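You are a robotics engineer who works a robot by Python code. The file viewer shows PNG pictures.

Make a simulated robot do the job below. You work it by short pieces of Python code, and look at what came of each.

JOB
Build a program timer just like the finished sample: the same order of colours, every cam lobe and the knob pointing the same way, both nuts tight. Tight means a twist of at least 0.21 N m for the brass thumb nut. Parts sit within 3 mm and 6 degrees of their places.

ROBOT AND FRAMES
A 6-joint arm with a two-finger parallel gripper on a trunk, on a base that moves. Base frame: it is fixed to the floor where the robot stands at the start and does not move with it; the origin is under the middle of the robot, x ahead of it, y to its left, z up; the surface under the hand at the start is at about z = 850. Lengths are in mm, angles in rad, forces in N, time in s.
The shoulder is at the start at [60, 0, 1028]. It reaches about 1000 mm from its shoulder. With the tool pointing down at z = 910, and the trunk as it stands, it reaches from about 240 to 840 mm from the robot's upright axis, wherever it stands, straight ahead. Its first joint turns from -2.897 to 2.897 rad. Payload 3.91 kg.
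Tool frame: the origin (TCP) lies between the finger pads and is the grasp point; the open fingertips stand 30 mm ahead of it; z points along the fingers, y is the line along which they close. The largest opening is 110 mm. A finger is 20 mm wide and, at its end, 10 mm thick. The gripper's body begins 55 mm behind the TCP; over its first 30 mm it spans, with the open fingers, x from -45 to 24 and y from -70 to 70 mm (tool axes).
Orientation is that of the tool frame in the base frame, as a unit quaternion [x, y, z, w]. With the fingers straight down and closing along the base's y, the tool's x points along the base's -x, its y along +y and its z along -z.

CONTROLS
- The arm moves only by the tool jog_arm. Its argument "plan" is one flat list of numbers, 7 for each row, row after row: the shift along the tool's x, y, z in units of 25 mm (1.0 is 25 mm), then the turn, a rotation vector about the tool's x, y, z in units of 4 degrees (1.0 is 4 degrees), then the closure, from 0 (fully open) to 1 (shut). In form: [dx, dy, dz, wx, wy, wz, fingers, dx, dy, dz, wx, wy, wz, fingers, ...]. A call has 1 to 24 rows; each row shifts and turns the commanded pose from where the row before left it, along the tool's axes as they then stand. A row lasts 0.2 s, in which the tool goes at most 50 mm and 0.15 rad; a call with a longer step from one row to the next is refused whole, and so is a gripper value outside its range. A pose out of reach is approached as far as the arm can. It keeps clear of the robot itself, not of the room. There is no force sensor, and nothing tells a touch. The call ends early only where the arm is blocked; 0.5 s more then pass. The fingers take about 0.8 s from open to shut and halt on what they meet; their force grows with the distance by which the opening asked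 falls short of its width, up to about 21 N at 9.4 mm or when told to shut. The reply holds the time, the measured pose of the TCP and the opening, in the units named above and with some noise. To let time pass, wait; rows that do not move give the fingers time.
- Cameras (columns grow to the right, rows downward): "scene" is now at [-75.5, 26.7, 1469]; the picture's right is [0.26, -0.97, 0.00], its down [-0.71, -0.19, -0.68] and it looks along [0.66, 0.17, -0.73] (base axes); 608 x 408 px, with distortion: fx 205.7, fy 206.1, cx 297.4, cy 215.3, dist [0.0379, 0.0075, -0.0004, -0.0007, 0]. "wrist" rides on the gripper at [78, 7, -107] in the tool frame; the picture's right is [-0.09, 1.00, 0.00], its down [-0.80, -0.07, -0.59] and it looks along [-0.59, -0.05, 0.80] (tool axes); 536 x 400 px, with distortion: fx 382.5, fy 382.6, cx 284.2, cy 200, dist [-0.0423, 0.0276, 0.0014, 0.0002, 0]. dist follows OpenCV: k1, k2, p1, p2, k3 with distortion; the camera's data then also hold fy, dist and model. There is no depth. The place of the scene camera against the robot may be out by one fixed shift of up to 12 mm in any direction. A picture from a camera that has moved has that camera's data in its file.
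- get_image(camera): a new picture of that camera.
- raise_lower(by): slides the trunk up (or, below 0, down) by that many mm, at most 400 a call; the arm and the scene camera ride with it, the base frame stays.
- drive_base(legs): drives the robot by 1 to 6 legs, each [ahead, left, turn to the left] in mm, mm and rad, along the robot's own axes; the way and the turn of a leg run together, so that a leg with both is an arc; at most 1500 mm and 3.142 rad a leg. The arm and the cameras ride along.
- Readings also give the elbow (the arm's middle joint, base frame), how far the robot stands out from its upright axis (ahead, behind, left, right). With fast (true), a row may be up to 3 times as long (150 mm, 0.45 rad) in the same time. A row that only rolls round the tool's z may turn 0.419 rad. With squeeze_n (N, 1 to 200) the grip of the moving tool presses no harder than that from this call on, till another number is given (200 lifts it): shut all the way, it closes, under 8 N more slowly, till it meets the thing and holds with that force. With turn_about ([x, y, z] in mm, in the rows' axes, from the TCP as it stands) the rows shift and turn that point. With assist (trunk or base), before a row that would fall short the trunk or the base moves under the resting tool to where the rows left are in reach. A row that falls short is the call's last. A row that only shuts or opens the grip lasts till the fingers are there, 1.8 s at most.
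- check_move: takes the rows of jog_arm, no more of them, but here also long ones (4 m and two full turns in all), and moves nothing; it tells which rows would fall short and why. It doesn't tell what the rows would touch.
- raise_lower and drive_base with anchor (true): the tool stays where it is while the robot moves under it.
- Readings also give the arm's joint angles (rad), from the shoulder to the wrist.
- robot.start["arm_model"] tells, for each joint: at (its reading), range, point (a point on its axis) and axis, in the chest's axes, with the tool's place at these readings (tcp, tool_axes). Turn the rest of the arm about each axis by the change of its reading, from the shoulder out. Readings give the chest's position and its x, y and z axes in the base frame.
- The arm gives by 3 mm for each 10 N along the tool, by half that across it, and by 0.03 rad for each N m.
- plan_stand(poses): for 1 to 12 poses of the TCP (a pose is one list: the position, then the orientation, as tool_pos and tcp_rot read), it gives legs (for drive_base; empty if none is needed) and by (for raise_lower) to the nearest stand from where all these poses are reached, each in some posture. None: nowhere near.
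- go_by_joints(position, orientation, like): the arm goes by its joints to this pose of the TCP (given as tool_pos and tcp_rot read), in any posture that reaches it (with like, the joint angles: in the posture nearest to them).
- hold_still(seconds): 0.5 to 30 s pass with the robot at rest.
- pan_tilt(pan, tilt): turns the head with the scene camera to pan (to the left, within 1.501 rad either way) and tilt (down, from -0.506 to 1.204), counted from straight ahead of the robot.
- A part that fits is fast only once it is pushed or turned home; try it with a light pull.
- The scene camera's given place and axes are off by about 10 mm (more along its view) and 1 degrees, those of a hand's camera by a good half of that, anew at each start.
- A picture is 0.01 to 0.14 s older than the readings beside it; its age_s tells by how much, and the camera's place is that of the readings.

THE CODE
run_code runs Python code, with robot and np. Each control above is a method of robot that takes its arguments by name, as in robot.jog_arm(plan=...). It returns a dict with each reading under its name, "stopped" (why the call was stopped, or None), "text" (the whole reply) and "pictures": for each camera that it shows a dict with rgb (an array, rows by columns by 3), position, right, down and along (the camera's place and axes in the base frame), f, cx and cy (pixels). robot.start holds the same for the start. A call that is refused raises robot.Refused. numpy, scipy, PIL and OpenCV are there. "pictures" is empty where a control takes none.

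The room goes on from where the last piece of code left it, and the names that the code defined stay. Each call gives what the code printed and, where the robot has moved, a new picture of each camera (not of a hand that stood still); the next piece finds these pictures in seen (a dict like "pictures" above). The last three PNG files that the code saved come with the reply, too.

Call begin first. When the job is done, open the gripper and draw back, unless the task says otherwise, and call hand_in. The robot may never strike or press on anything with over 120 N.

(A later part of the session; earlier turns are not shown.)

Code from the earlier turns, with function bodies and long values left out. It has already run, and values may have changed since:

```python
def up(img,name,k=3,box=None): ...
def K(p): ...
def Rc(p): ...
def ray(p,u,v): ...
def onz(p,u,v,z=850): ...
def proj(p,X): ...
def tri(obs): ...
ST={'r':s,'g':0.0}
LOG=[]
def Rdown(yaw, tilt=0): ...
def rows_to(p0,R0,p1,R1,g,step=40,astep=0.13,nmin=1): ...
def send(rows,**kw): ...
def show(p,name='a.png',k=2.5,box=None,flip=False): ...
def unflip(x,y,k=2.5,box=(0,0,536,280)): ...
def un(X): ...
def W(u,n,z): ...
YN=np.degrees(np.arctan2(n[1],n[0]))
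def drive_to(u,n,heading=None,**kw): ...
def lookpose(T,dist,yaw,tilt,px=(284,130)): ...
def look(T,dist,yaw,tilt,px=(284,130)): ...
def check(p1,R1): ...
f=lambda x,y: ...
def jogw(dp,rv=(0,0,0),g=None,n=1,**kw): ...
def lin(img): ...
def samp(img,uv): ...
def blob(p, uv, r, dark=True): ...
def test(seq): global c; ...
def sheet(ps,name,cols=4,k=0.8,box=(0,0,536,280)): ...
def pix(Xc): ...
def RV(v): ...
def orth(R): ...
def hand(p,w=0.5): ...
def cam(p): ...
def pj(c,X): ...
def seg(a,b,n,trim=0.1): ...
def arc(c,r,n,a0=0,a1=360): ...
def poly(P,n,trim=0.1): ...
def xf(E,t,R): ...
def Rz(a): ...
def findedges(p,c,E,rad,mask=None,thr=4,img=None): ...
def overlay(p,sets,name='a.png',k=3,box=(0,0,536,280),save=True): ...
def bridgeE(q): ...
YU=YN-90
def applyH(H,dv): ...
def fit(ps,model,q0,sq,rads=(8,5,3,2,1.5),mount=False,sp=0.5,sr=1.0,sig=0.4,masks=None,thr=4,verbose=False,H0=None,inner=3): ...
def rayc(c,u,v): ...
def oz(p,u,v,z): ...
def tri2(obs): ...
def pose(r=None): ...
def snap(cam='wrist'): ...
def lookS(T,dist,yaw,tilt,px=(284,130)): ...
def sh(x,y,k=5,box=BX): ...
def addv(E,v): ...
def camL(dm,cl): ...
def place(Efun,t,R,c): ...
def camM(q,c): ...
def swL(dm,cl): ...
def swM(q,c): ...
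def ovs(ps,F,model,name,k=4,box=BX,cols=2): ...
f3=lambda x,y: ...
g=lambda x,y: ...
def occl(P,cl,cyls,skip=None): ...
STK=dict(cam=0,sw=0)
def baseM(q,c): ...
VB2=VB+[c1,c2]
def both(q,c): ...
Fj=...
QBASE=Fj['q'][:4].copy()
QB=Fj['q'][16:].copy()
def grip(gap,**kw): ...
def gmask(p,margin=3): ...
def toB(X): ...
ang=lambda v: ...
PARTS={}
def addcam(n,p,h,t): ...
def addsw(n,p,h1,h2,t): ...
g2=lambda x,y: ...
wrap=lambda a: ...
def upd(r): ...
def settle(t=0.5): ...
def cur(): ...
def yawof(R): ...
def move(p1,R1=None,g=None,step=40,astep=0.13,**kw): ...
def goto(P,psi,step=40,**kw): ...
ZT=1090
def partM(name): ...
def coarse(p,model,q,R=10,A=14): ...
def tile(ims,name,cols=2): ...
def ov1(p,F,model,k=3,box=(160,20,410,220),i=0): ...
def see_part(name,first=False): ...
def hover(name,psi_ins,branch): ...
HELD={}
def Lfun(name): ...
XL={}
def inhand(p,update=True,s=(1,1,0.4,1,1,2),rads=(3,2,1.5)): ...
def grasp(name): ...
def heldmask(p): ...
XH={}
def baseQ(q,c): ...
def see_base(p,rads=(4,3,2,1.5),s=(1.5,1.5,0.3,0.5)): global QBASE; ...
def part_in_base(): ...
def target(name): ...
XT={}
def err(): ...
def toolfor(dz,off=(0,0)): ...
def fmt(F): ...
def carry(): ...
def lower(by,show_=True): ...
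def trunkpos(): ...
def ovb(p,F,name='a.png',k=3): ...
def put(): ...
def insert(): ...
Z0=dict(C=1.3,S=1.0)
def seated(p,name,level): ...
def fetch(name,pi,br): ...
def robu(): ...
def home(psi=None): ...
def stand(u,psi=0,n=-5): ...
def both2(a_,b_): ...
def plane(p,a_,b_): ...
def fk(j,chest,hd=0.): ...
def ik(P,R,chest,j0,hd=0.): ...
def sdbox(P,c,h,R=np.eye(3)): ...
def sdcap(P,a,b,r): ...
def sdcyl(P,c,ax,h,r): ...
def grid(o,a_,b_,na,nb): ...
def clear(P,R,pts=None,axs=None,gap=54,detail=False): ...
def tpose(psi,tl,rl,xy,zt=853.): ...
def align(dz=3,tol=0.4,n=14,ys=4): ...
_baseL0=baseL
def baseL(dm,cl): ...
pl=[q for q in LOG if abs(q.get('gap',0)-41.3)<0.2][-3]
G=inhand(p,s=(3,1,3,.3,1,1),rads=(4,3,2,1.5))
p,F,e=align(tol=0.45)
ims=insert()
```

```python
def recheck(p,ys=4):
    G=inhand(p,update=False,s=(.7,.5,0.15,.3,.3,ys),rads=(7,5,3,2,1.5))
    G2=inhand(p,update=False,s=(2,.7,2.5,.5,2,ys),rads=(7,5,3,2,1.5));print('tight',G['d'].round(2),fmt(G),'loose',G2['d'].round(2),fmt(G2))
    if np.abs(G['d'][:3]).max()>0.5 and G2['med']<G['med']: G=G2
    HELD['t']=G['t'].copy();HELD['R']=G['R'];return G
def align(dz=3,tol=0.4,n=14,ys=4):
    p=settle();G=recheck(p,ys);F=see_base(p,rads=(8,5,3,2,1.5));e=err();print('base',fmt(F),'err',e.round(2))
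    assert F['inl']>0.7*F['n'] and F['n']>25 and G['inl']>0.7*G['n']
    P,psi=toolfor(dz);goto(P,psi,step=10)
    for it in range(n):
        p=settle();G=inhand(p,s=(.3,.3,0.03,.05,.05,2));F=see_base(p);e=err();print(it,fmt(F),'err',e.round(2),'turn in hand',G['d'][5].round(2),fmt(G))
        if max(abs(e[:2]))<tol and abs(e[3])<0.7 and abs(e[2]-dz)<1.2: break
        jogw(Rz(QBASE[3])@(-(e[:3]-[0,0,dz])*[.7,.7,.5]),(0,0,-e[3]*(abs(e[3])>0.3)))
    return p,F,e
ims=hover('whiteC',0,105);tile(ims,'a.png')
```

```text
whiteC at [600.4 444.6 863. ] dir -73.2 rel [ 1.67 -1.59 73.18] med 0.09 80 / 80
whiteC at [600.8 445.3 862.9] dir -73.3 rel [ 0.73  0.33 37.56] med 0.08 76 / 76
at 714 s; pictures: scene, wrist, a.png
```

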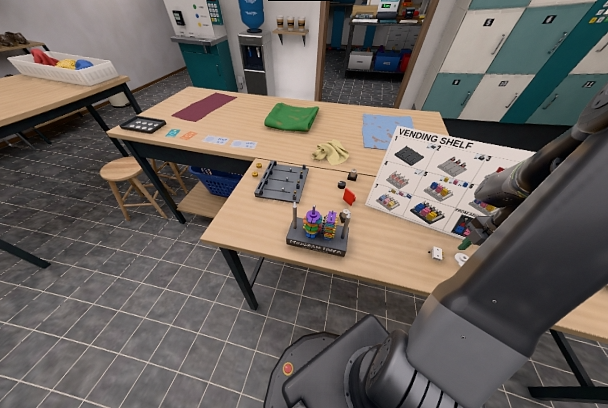

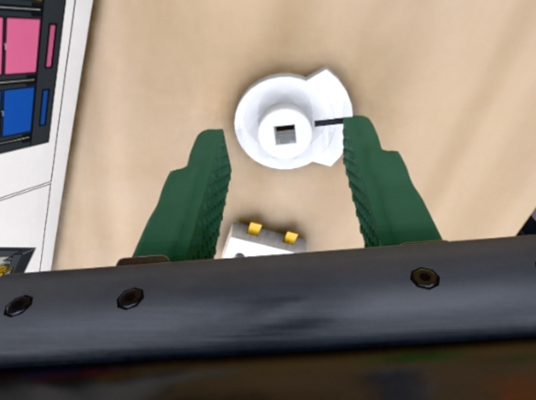

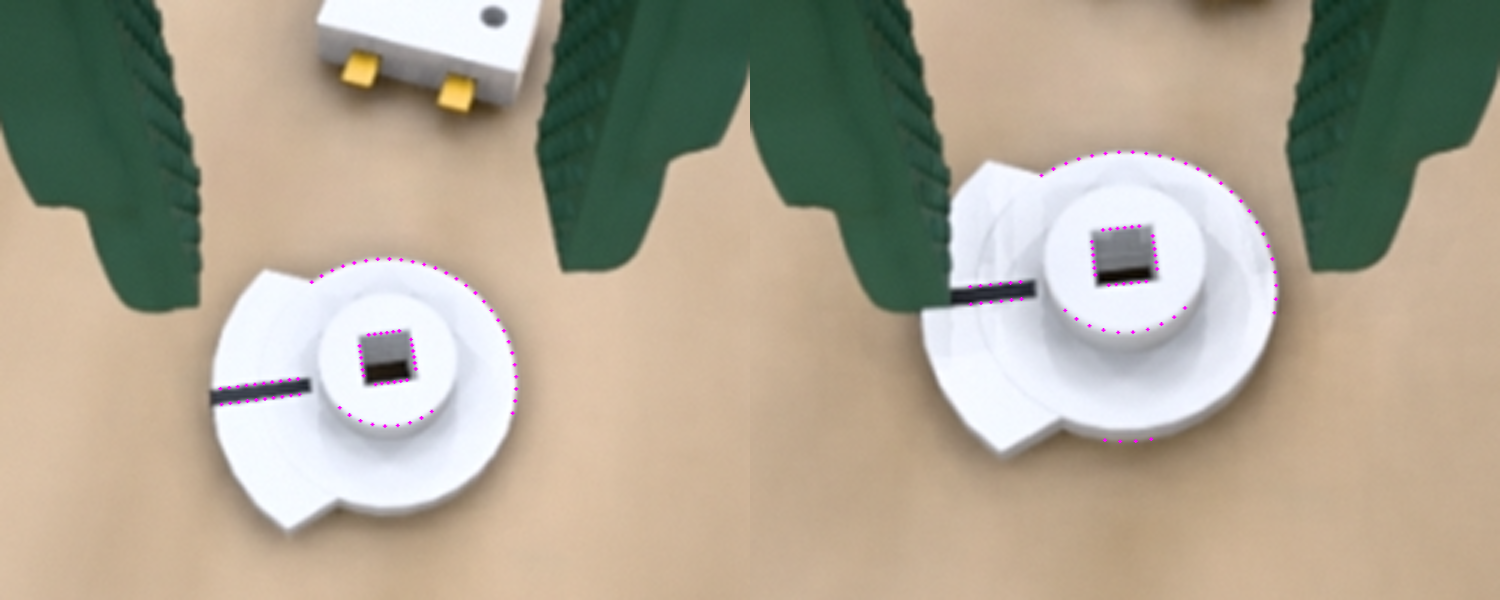

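```python
tile(grasp('whiteC'),'b.png');put()
```

```text
whiteC at [600.9 444.8 862.9] dir -73.2 rel [ 0.39  0.77 23.54] med 0.11 58 / 62
gap 21.7
closed [ 0.792  0.134 23.639] [ 0.404  0.134  0.103  0.04   0.009 -0.299] 0.13706754984814465 49 53
lifted 21.4 [ 0.858  0.118 23.685] [ 0.066 -0.016  0.046 -0.205  0.059  0.022] 0.1285409213410528 48 50
tight [ 0.02  0.01  0.03 -0.03  0.01  0.38] med 0.26 49/50 loose [-0.29 -0.02  0.67 -0.28  0.08  0.34] med 0.17 49/50
base med 0.22 103/127 err [ 1.45  0.14 14.66  0.08  0.07 -0.15]
0 med 0.24 106/128 err [-0.3  -0.96  2.15  0.05 -0.3  -0.66] turn in hand 0.03 med 0.19 50/50
1 med 0.28 110/129 err [-0.04 -1.23  2.52  0.02 -0.3  -0.67] turn in hand -0.03 med 0.18 50/50
2 med 0.25 108/128 err [-0.33  0.49  2.9   0.05 -0.31 -0.66] turn in hand 0.05 med 0.19 50/50
3 med 0.25 103/128 err [-0.08  0.14  3.5   0.11 -0.31 -0.66] turn in hand 0.03 med 0.24 50/50
trunk -6.50375567401835 [-438.0, 102.0] med 0.21 106/128 err [-0.12 -0.38 -2.64  0.15 -0.29 -0.62] slip [-0.02 -0.01 -0.13 -0.27 -0.21  0.28] med 0.09 49/50 [-1.484, 0.372, 0.0, 1.599, -0.005, 1.171, 0.744]
trunk -14 [-424.0, 116.0] med 0.25 102/126 err [ -0.01  -0.37 -16.69   0.13  -0.28  -0.78] slip [-0.12 -0.01  0.2   0.07 -0.    0.11] med 0.27 51/51 [-1.485, 0.374, 0.0, 1.602, -0.007, 1.164, 0.745]
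trunk -15.213582139972612 [-409.0, 131.0] med 0.31 96/121 err [ -0.29  -0.36 -32.43   0.16  -0.26  -0.76] slip [-0.03  0.07  0.15 -0.76  0.93 -0.1 ] med 0.31 37/42 [-1.485, 0.372, 0.0, 1.6, -0.007, 1.166, 0.745]
whiteC seat [ -0.2   -0.2  104.16] expected top 105 yaw err 0.5 med 0.29 43/54
whiteC seat [ -0.03  -0.35 104.86] expected top 105 yaw err -0.1 med 0.11 70/77
base [111.997 399.671 891.59 ] 0.2666345061242126
at 736 s; pictures: scene, wrist, b.png, a.png
```

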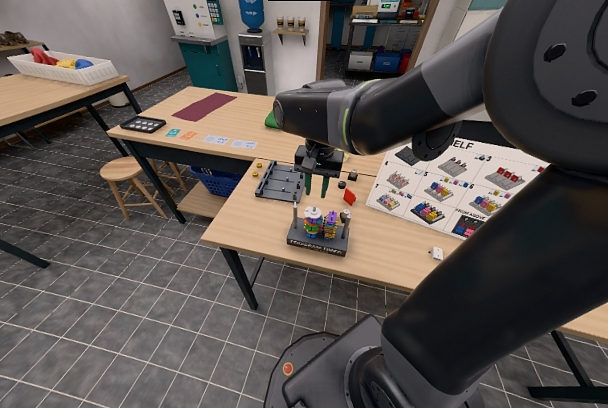

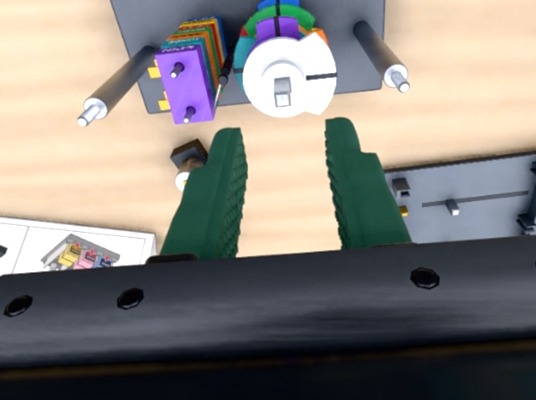

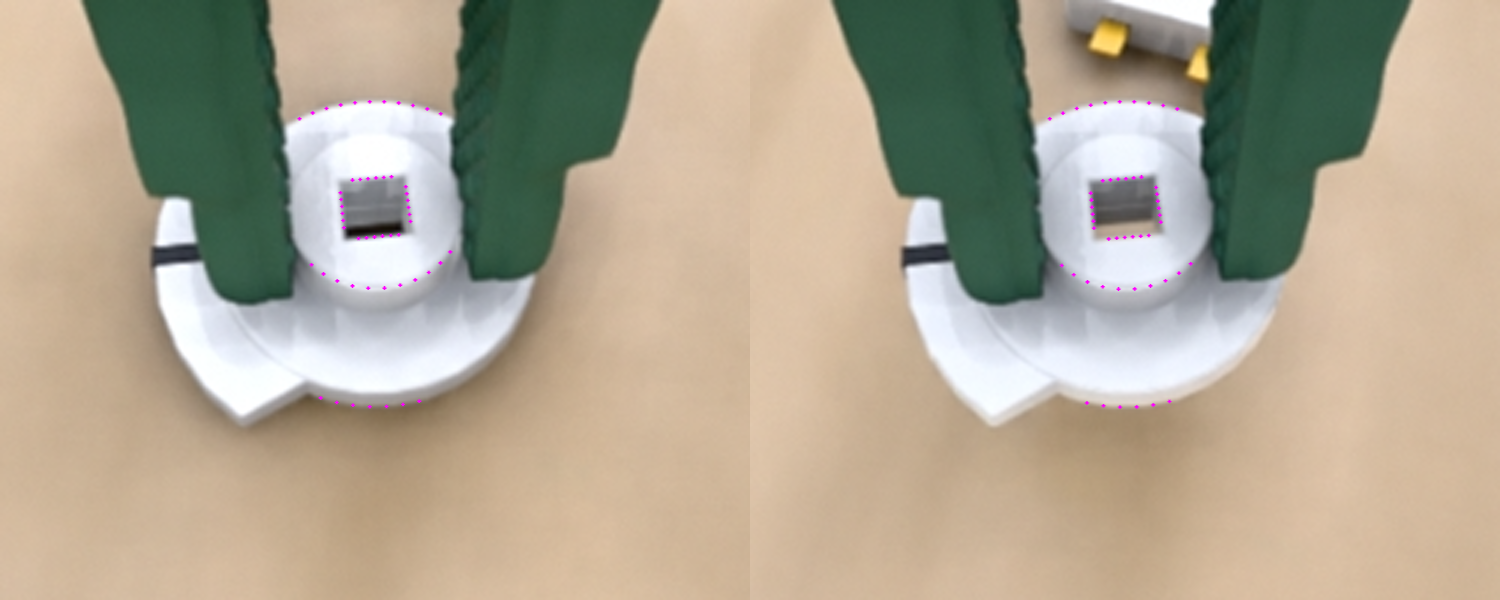

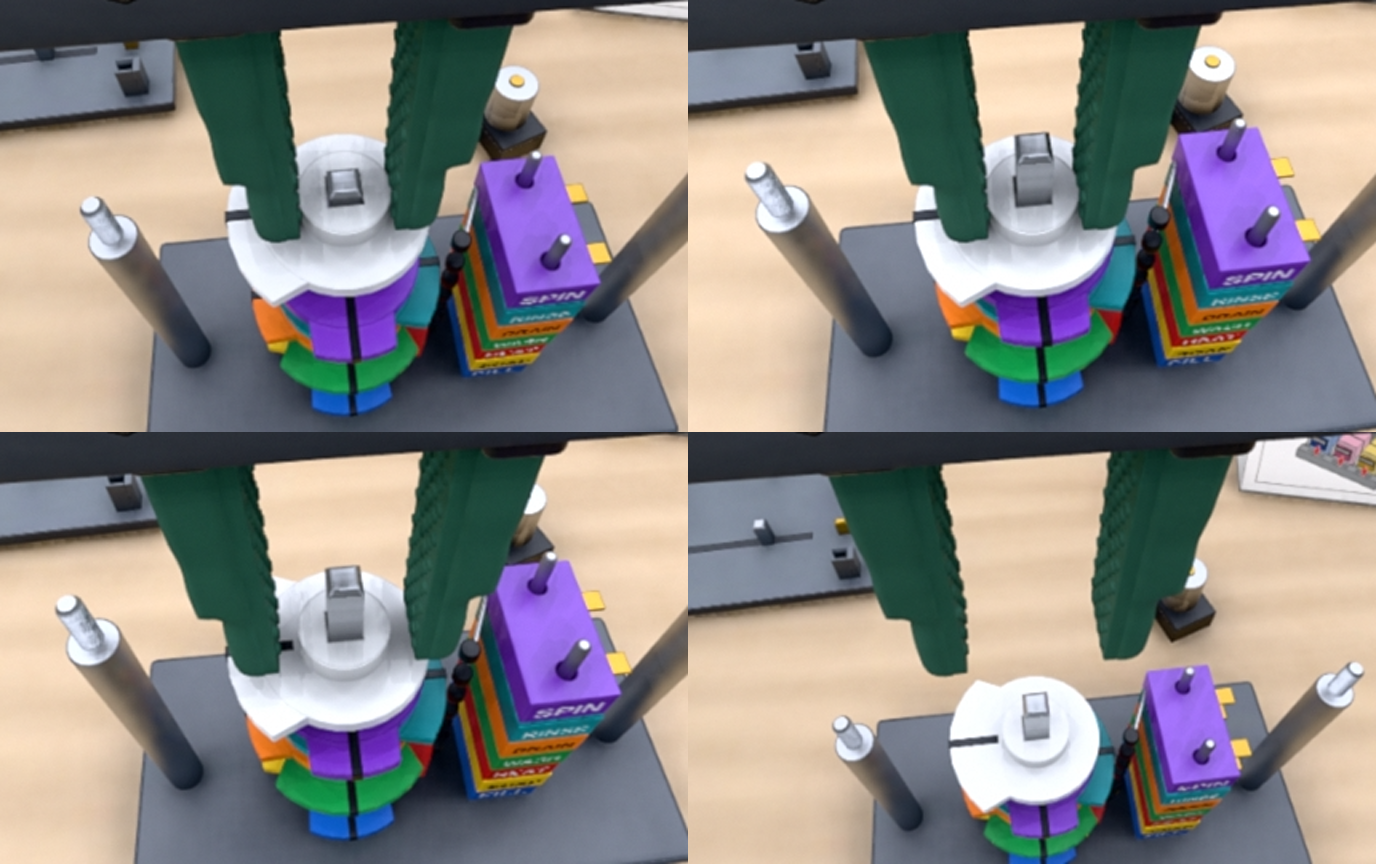

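```python
def extraL(dm,cl):
    rn,zn,rt,zt,rs=dm;out=[]
    for x in(-60,104):
        w=cl[:2]-[x,0];D=np.linalg.norm(w)
        E=arc([x,0,zn],rn,20);nn=(E[:,:2]-[x,0])@w/D/rn;out.append(addv(E,(nn>0.45)&(cl[2]>150)&(not STK.get('bridge'))))
        E=arc([x,0,zt],rt,12);nn=(E[:,:2]-[x,0])@w/D/rt;out.append(addv(E,(nn<-0.2)&(cl[2]>150)&(D>35)))
    return np.vstack(out)
QB0=Fj['q'][:4]
Fx=fit(VB2,lambda q,c:place(lambda cl:extraL(q,cl),QB0[:3],Rz(QB0[3]),c),[6.27,106.5,2.9,123.6,3],[.5,1,.5,1,0],rads=(2,1.5),sp=1e-3,sr=1e-3,H0=[p['H'] for p in VB2]);print(Fx['q'],Fx['sd'],fmt(Fx))
DX=Fx['q'].copy()
def baseL(dm,cl): return np.vstack([_baseL0(dm,cl),extraL(DX,cl)])
print(fmt(see_base(LOG[-1])))
fetch('whiteS',90,83)
carry();p,F,e=align(tol=0.45);ovb(p,F,k=2.5)
```

```text
[  5.896 107.067   2.085 124.911   3.   ] [0.075 0.135 0.11  0.19  0.   ] med 0.18 146/159
med 0.14 128/135
whiteS at [524.  442.2 863.1] dir -8.3 rel [ 0.61  1.85 69.47] med 0.18 73 / 78
whiteS at [525.  442.6 863. ] dir -8.3 rel [ 1.36 -1.26 39.5 ] med 0.14 73 / 78
whiteS at [524.4 442.9 862.8] dir -8.3 rel [-0.76  0.4  19.43] med 0.11 72 / 78
gap 41.3
closed [ 0.093  0.18  19.471] [ 0.852  0.18   0.041 -0.016  0.145  0.567] 0.13207788018201994 57 58
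lifted 41.3 [ 0.057  0.18  19.527] [-0.036  0.     0.056 -0.041  0.196 -0.01 ] 0.13983973236107922 58 58
tight [-0.02 -0.01 -0.   -0.01  0.1  -0.05] med 0.19 46/55 loose [-0.03 -0.02  0.17 -0.02  1.59 -0.14] med 0.26 54/55
base med 0.09 34/34 err [-2.37  1.99 13.96  0.04  0.74 -0.14]
0 med 0.08 38/40 err [ 0.92  0.44  3.46  0.04  0.83 -0.11] turn in hand -0.02 med 0.13 56/58
1 med 0.09 36/40 err [ 0.93  0.44  3.48  0.02  0.83 -0.11] turn in hand -0.02 med 0.13 56/58
2 med 0.09 32/35 err [ 0.16  0.08  2.59  0.05  0.79 -0.14] turn in hand 0.02 med 0.19 49/58
at 756 s; pictures: scene, wrist, b.png, a.png
```

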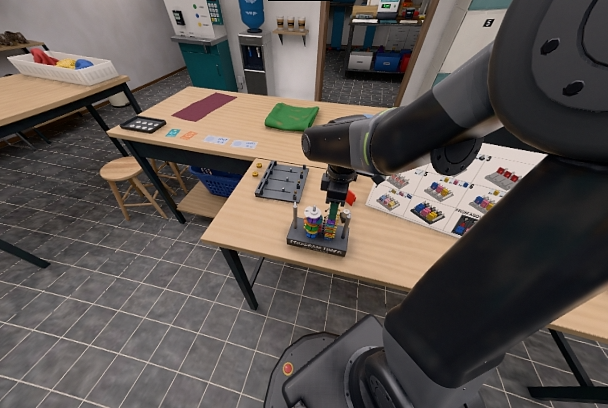

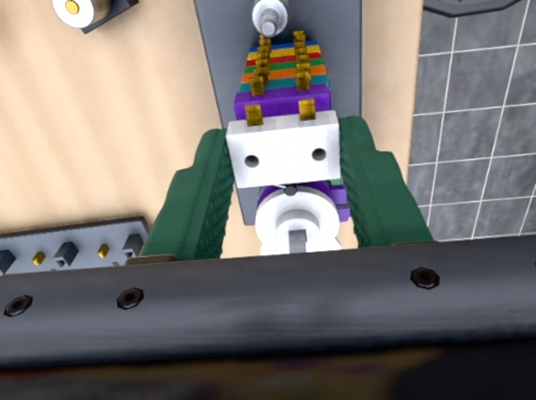

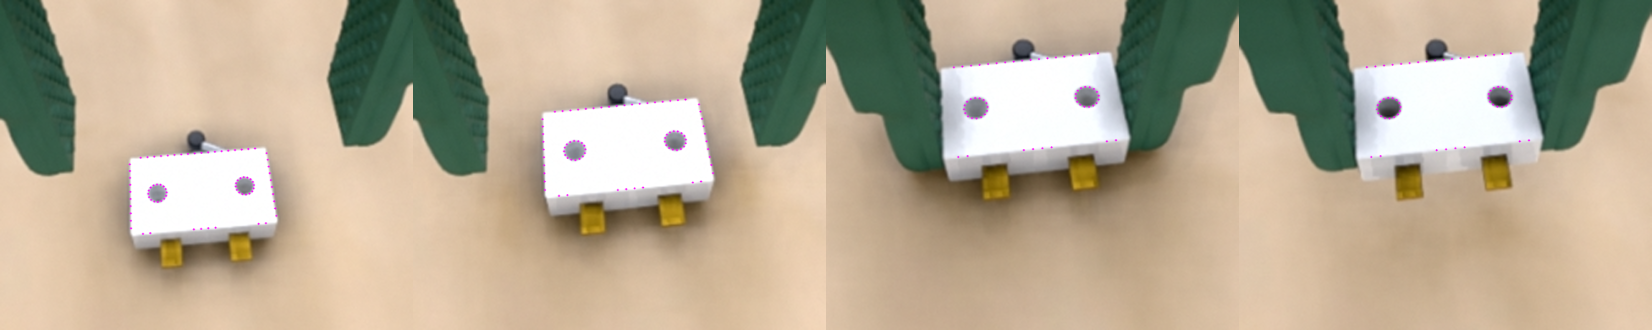

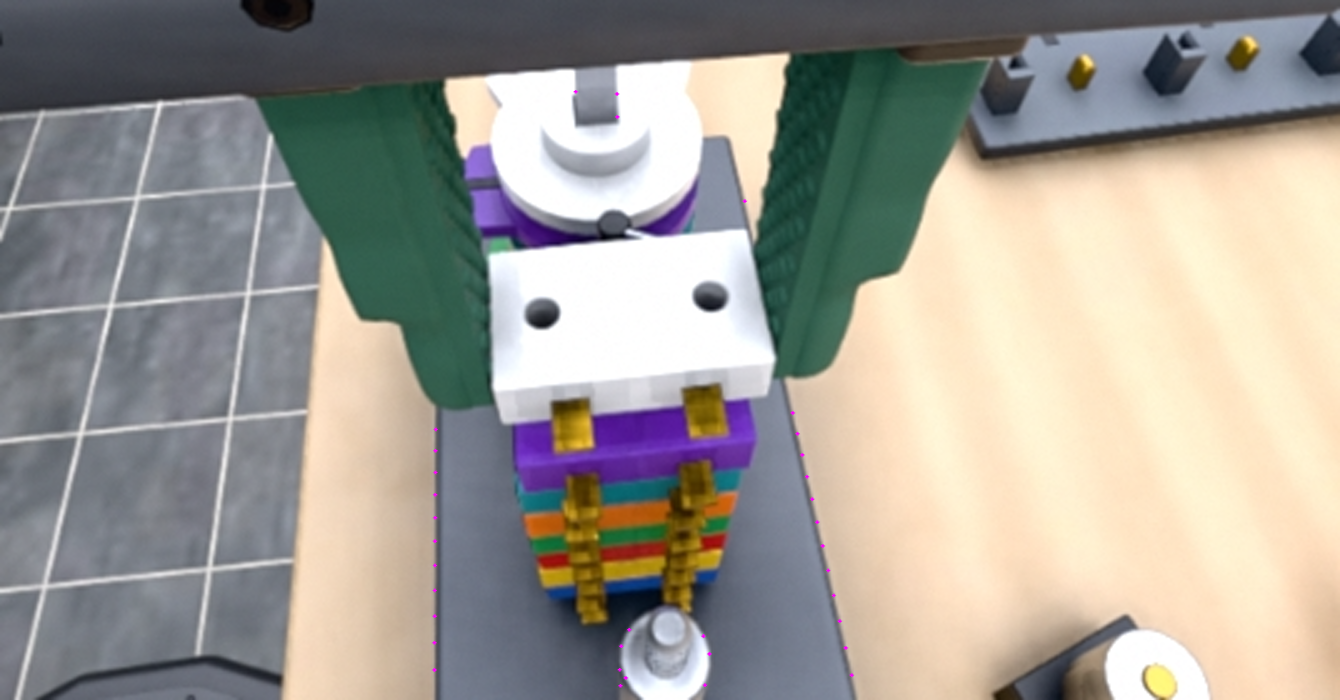

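```python
Z0['S']=0.3
ims=insert();sheet(ims[-3:],'a.png',2,1.6,(70,0,500,270))
goto(W(135,330,ZT),0)
m1=lookS(W(135,399,950),270,YN,35);show(m1,'b.png',3.5,(100,0,480,270),flip=True)
```

```text
trunk -5.590901371041312 [-438.0, 102.0] med 0.10 30/36 err [ 0.02 -0.21 -2.98  0.11  0.79 -0.16] slip [-0.01 -0.01  0.14 -0.39  0.7   0.22] med 0.16 57/58 [-1.372, 0.342, 0.0, 1.71, 0.002, 1.084, -0.937]
trunk -11.719036143566974 [-426.0, 114.0] med 0.09 39/43 err [ -0.16  -0.71 -14.12   0.17   0.69  -0.16] slip [ 0.06 -0.09  0.02 -0.01  1.17  0.01] med 0.18 54/58 [-1.374, 0.342, 0.0, 1.712, 0.002, 1.084, -0.935]
whiteS seat [ 55.77  -0.53 105.37] expected top 105 yaw err 0.0 med 0.24 71/78
whiteS seat [ 55.95  -0.64 105.94] expected top 105 yaw err 0.0 med 0.18 74/78
base [111.943 399.151 891.652] 0.3013685693090835
at 767 s; pictures: scene, wrist, a.png, b.png
```

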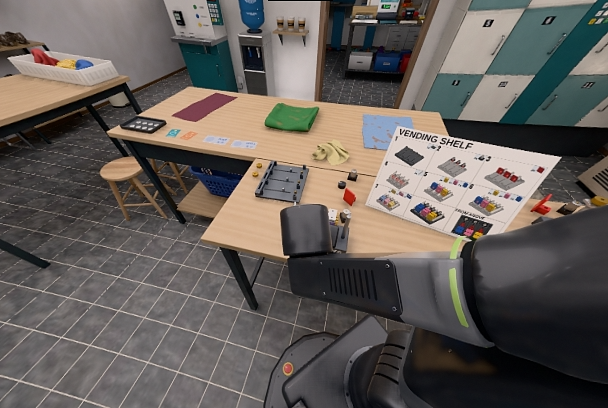

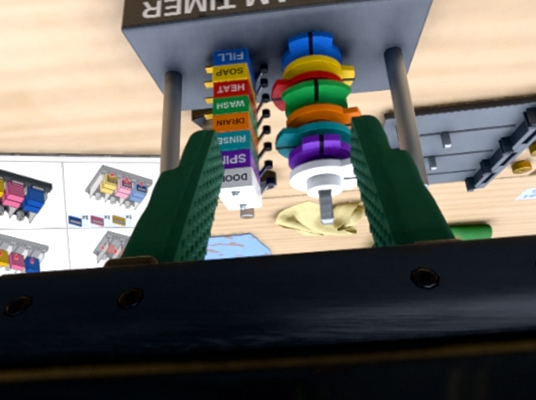

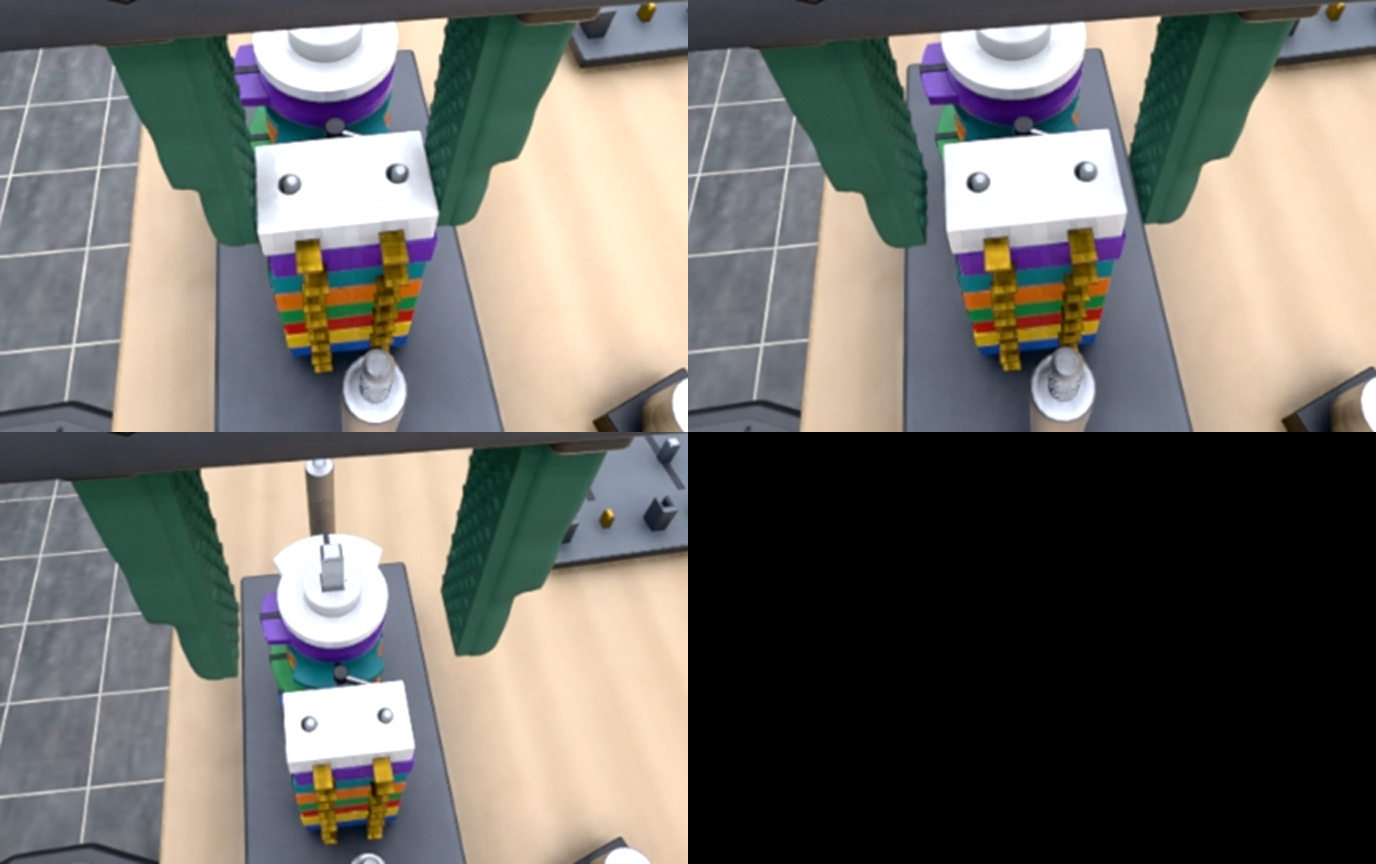

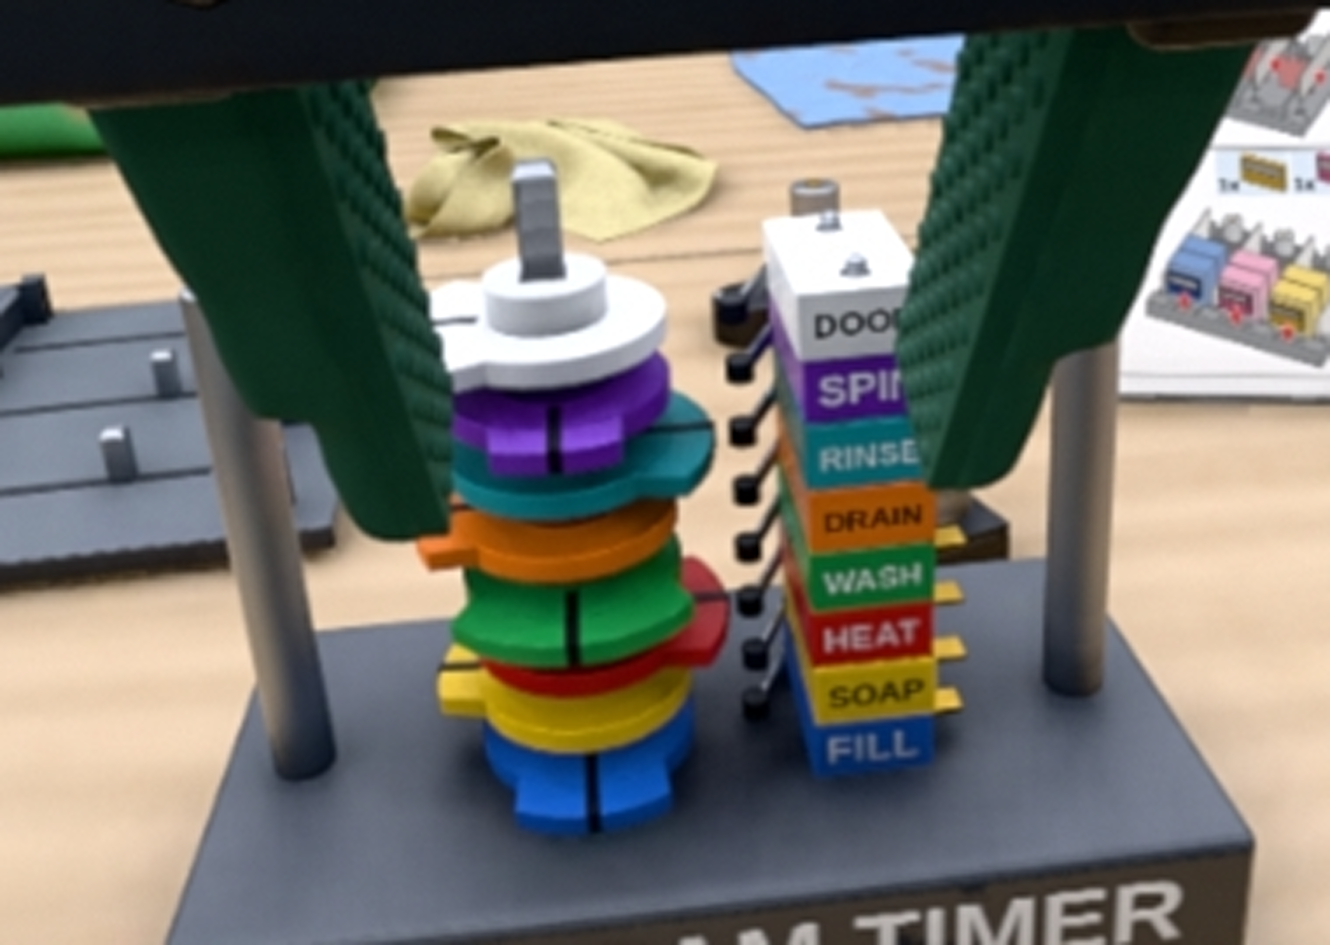

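```python
goto(W(200,330,ZT),20)
DBR=QB[4:].copy()
def brL(cl):
    L0,L1,Wd,h0,h1,rb,rs=DBR
    return addv(np.vstack([poly([[-L0,-Wd/2,0],[L1,-Wd/2,0],[L1,Wd/2,0],[-L0,Wd/2,0]],[44,8],0.04),arc([0,0,0],rb,24),arc([-h0,0,0],rs,16),arc([h1,0,0],rs,16)]),1)
XL['bridge']=brL;XH['bridge']=[np.array([[x,y,z] for x in(-50,90) for y in(-16.2,16.2) for z in(0,-6)])]
XT['bridge']=(np.array([0,0,125.]),0)
brM=lambda q,c:place(brL,q[:3],Rz(q[3]),c)
PARTS['bridge']=QB[:4].copy()
def see_br(rads=(4,3,2,1.5)):
    p=settle();q=PARTS['bridge'].copy();q[2]=869.8
    F=fit([p],brM,q,[2,2,.3,2],rads=rads,sp=0.4,sr=0.8);PARTS['bridge']=F['q'].copy();ST['H']=F['H'][0];hp,hR=ST['H']
    C_=F['q'][:3]+Rz(F['q'][3])@[22,0,0];rel=hR.T@(C_-hp);print(un(F['q'][:3]),F['q'][3]-YU,'rel',rel,fmt(F));return p,F,C_,rel
C_=QB[:3]+Rz(QB[3])@[22,0,0];psb=wrap(QB[3]+180-YU)+90;print(psb,un(C_))
ST['g']=1-50/110
goto(W(700,400,ZT),psb);goto(np.r_[C_[:2],1060],psb);goto(np.r_[C_[:2],960],psb);p,F,C_,rel=see_br((7,5,3,2));ims=[ov1(p,F,brM,3,(160,0,410,260))]
psb=wrap(F['q'][3]+180-YU)+90
goto(C_+[0,0,38],psb);p,F,C_,rel=see_br();ims.append(ov1(p,F,brM,3,(160,0,410,260)));tile(ims,'a.png')
```

```text
95.45184126772642 [896.728 464.327 869.872]
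[918.838 466.795 869.85 ] 185.44460419150482 rel [ 0.099 -0.174 90.48 ] med 0.14 113/113
[918.439 466.243 869.562] 185.49748744989733 rel [ 0.086 -0.134 37.485] med 0.23 69/79
at 777 s; pictures: scene, wrist, a.png
```

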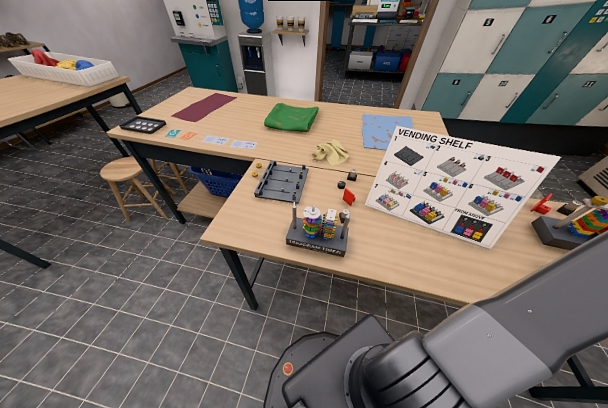

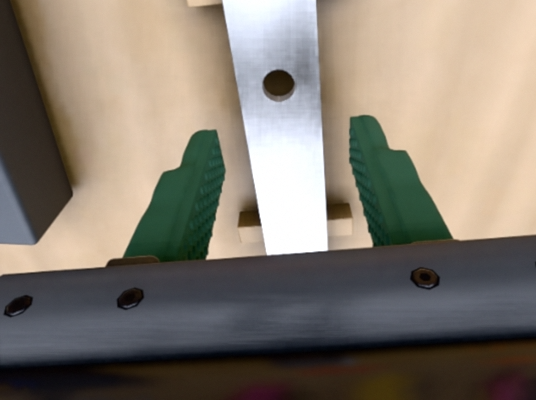

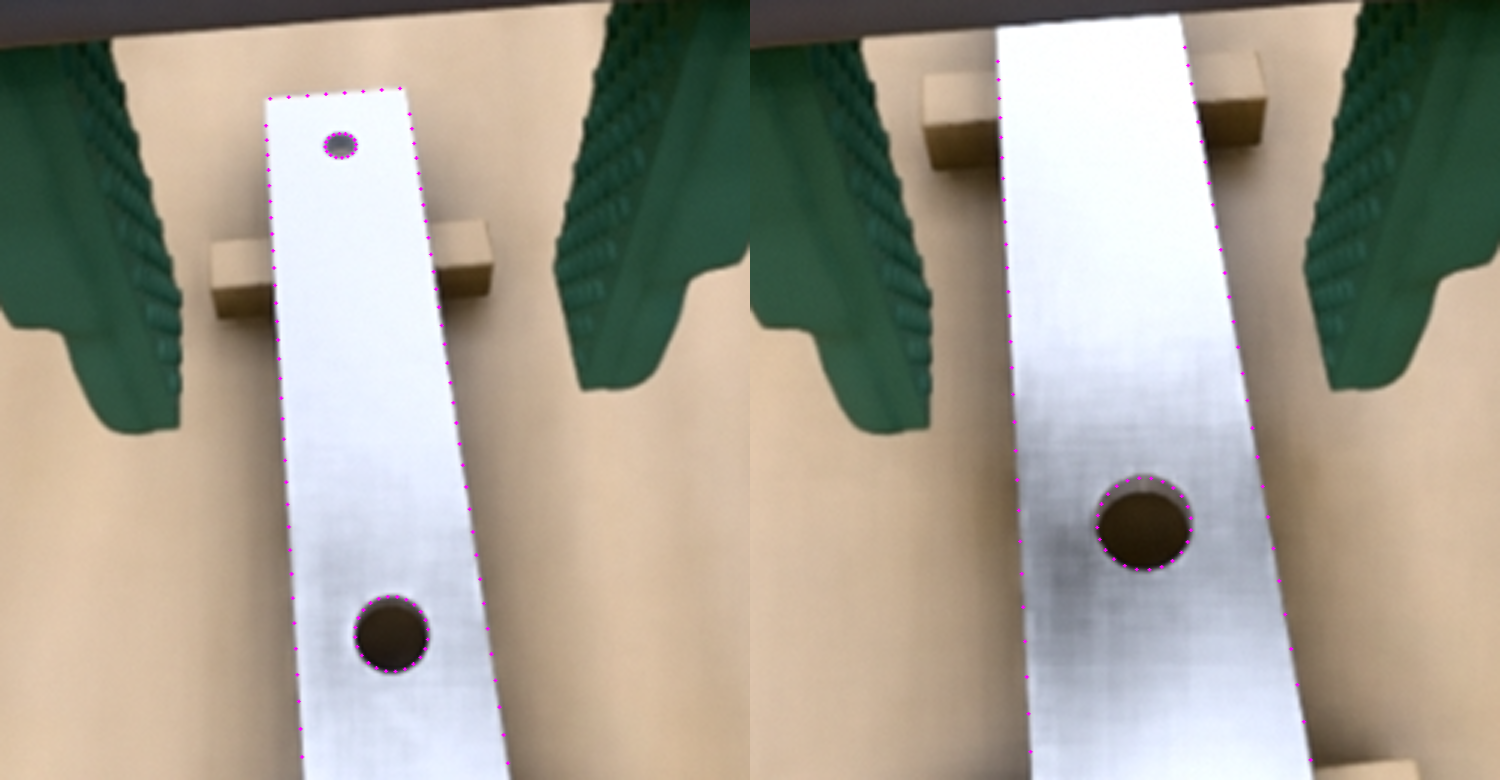

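```python
Fr=fit([p],lambda q,c:place(lambda cl:addv(np.vstack([poly([[-75,-q[4]/2,0],[119,-q[4]/2,0],[119,q[4]/2,0],[-75,q[4]/2,0]],[44,8],0.04),arc([0,0,0],q[5],24)]),1),q[:3],Rz(q[3]),c),np.r_[PARTS['bridge'],32.2,6.11],[1,1,.2,1,.5,.5],rads=(3,2,1.5));print(Fr['q'],fmt(Fr))
DBR[5]=Fr['q'][5];DBR[2]=(Fr['q'][4]+32.2)/2
for it in range(4):
    goto(C_+[0,0,21.3],psb,step=10);p,F,C_,rel=see_br()
    if abs(rel[0])<1.5 and abs(rel[1])<0.6 and abs(rel[2]-21.3)<0.9: break
hp,hR=ST['H'];HELD.clear();HELD.update(name='bridge',t=hR.T@(F['q'][:3]-hp),R=hR.T@Rz(F['q'][3]),h=6)
grip(14);p=settle();G=inhand(p,s=(1,1,.25,.3,.3,1));print(p['gap'],HELD['t'],G['d'],fmt(G));ims=[ov1(p,G,G['M'],3,(160,0,410,260))]
move(cur()[0]+[0,0,30],step=8);p=settle();G=inhand(p,s=(1,1,.5,.5,2,1));print(p['gap'],HELD['t'],G['d'],G['sd'],fmt(G));ims.append(ov1(p,G,G['M'],3,(160,0,410,260)));tile(ims,'a.png')
```

```text
[ 972.303 -339.711  869.557  139.317   32.007    6.293] med 0.13 78/79
[918.611 466.581 869.788] 185.39016866008868 rel [-1.197  0.286 21.963] med 0.14 73/73
31.2 [20.772  0.013 21.836] [-0.031 -0.181  0.037  0.014 -0.179 -0.009] med 0.12 53/53
31.2 [20.707 -0.028 22.371] [-0.065 -0.041  0.535  0.047 -0.267 -0.008] [0.13  0.042 0.28  0.483 0.534 0.078] med 0.18 47/54
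at 782 s; pictures: scene, wrist, a.png
```

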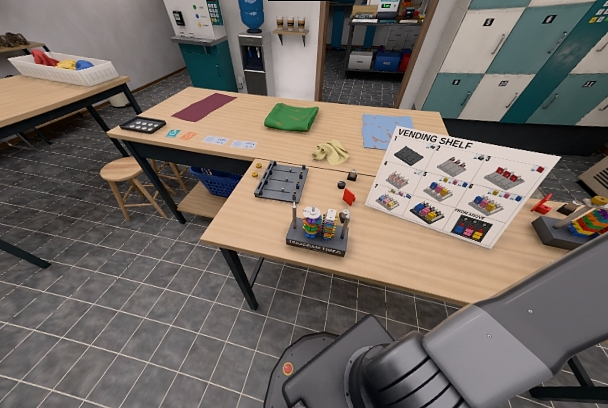

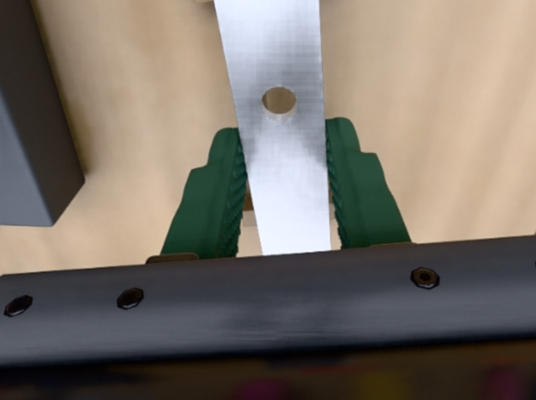

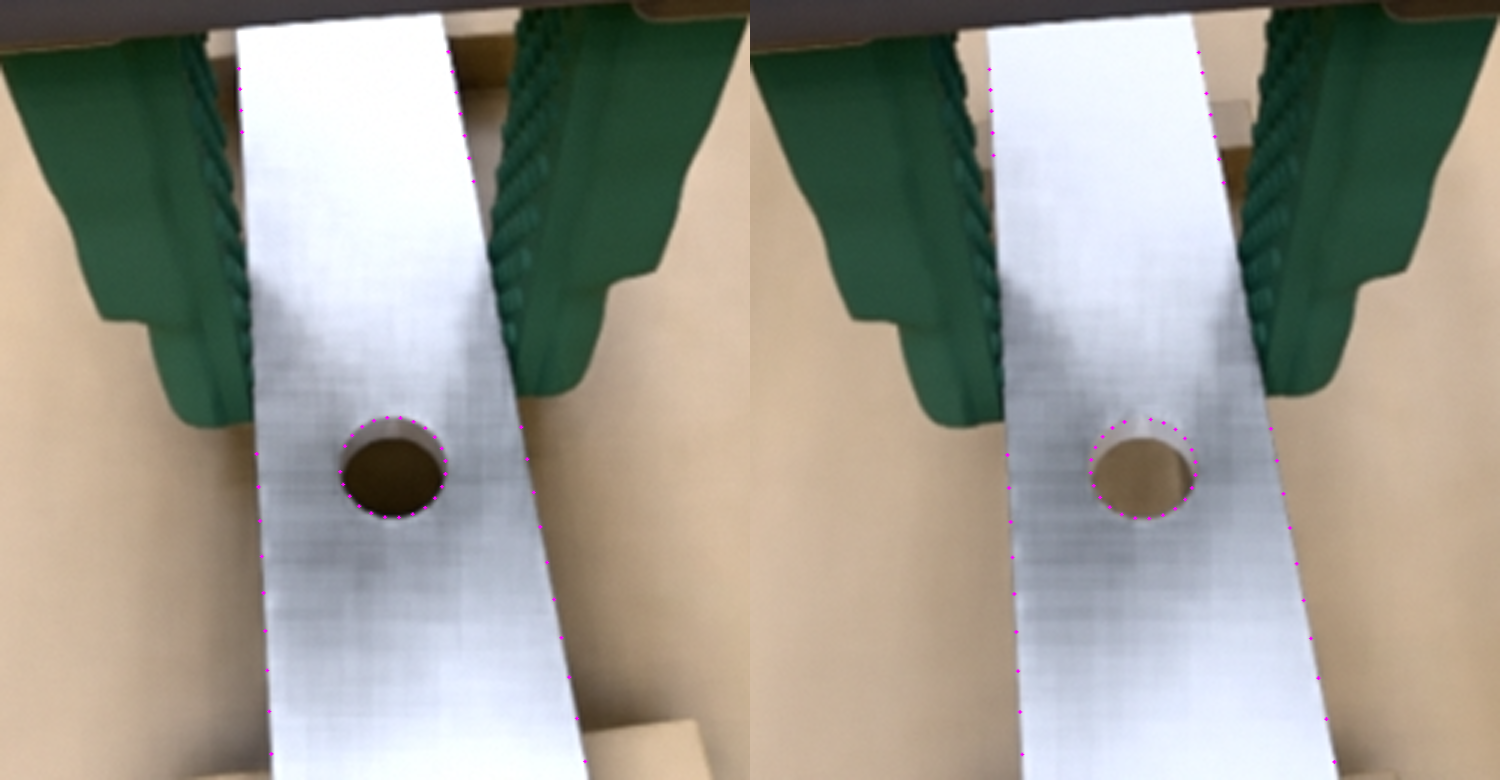

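```python
G=inhand(LOG[-2],s=(1,1,1,.3,.5,1));print(HELD['t'],HELD['R'][:,2]);HB=dict(t=HELD['t'].copy(),R=HELD['R'].copy())
goto(np.r_[cur()[0][:2],ZT],psb,step=20)
goto(W(620,380,ZT),0,step=20);goto(W(330,380,ZT),-90,step=20)
P,psi=toolfor(15,(0,-38));print(psi);goto(np.r_[P[:2],ZT],psi,step=20);goto(P,psi,step=10)
p=settle();G=inhand(p,update=False,s=(1,1,1,.5,2,1));print(G['d'],fmt(G));F=see_base(p,rads=(7,5,3,2,1.5));print(fmt(F),F['sd'],err());ovb(p,F,'a.png',2.5);pa1=p
P,psi=toolfor(12);goto(P,psi,step=10)
p=settle();F=see_base(p,rads=(5,3,2,1.5),s=(.4,1,.3,.3));print(fmt(F),F['sd'],err());ovb(p,F,'b.png',2.5)
```

```text
[20.721  0.005 21.964] [ 0.004 -0.001 -1.   ]
-89.96372853804363
[ 0.123  0.014 -0.163  0.051  0.353 -0.046] med 0.21 50/54
med 0.12 7/8 [0.875 0.442 0.299 0.364] [  0.532 -38.4    15.225   0.155  -0.345  -0.071]
med 0.04 19/19 [0.378 0.604 0.276 0.169] [ 0.753  0.724 11.594  0.14  -0.34  -0.053]
at 797 s; pictures: scene, wrist, a.png, b.png
```

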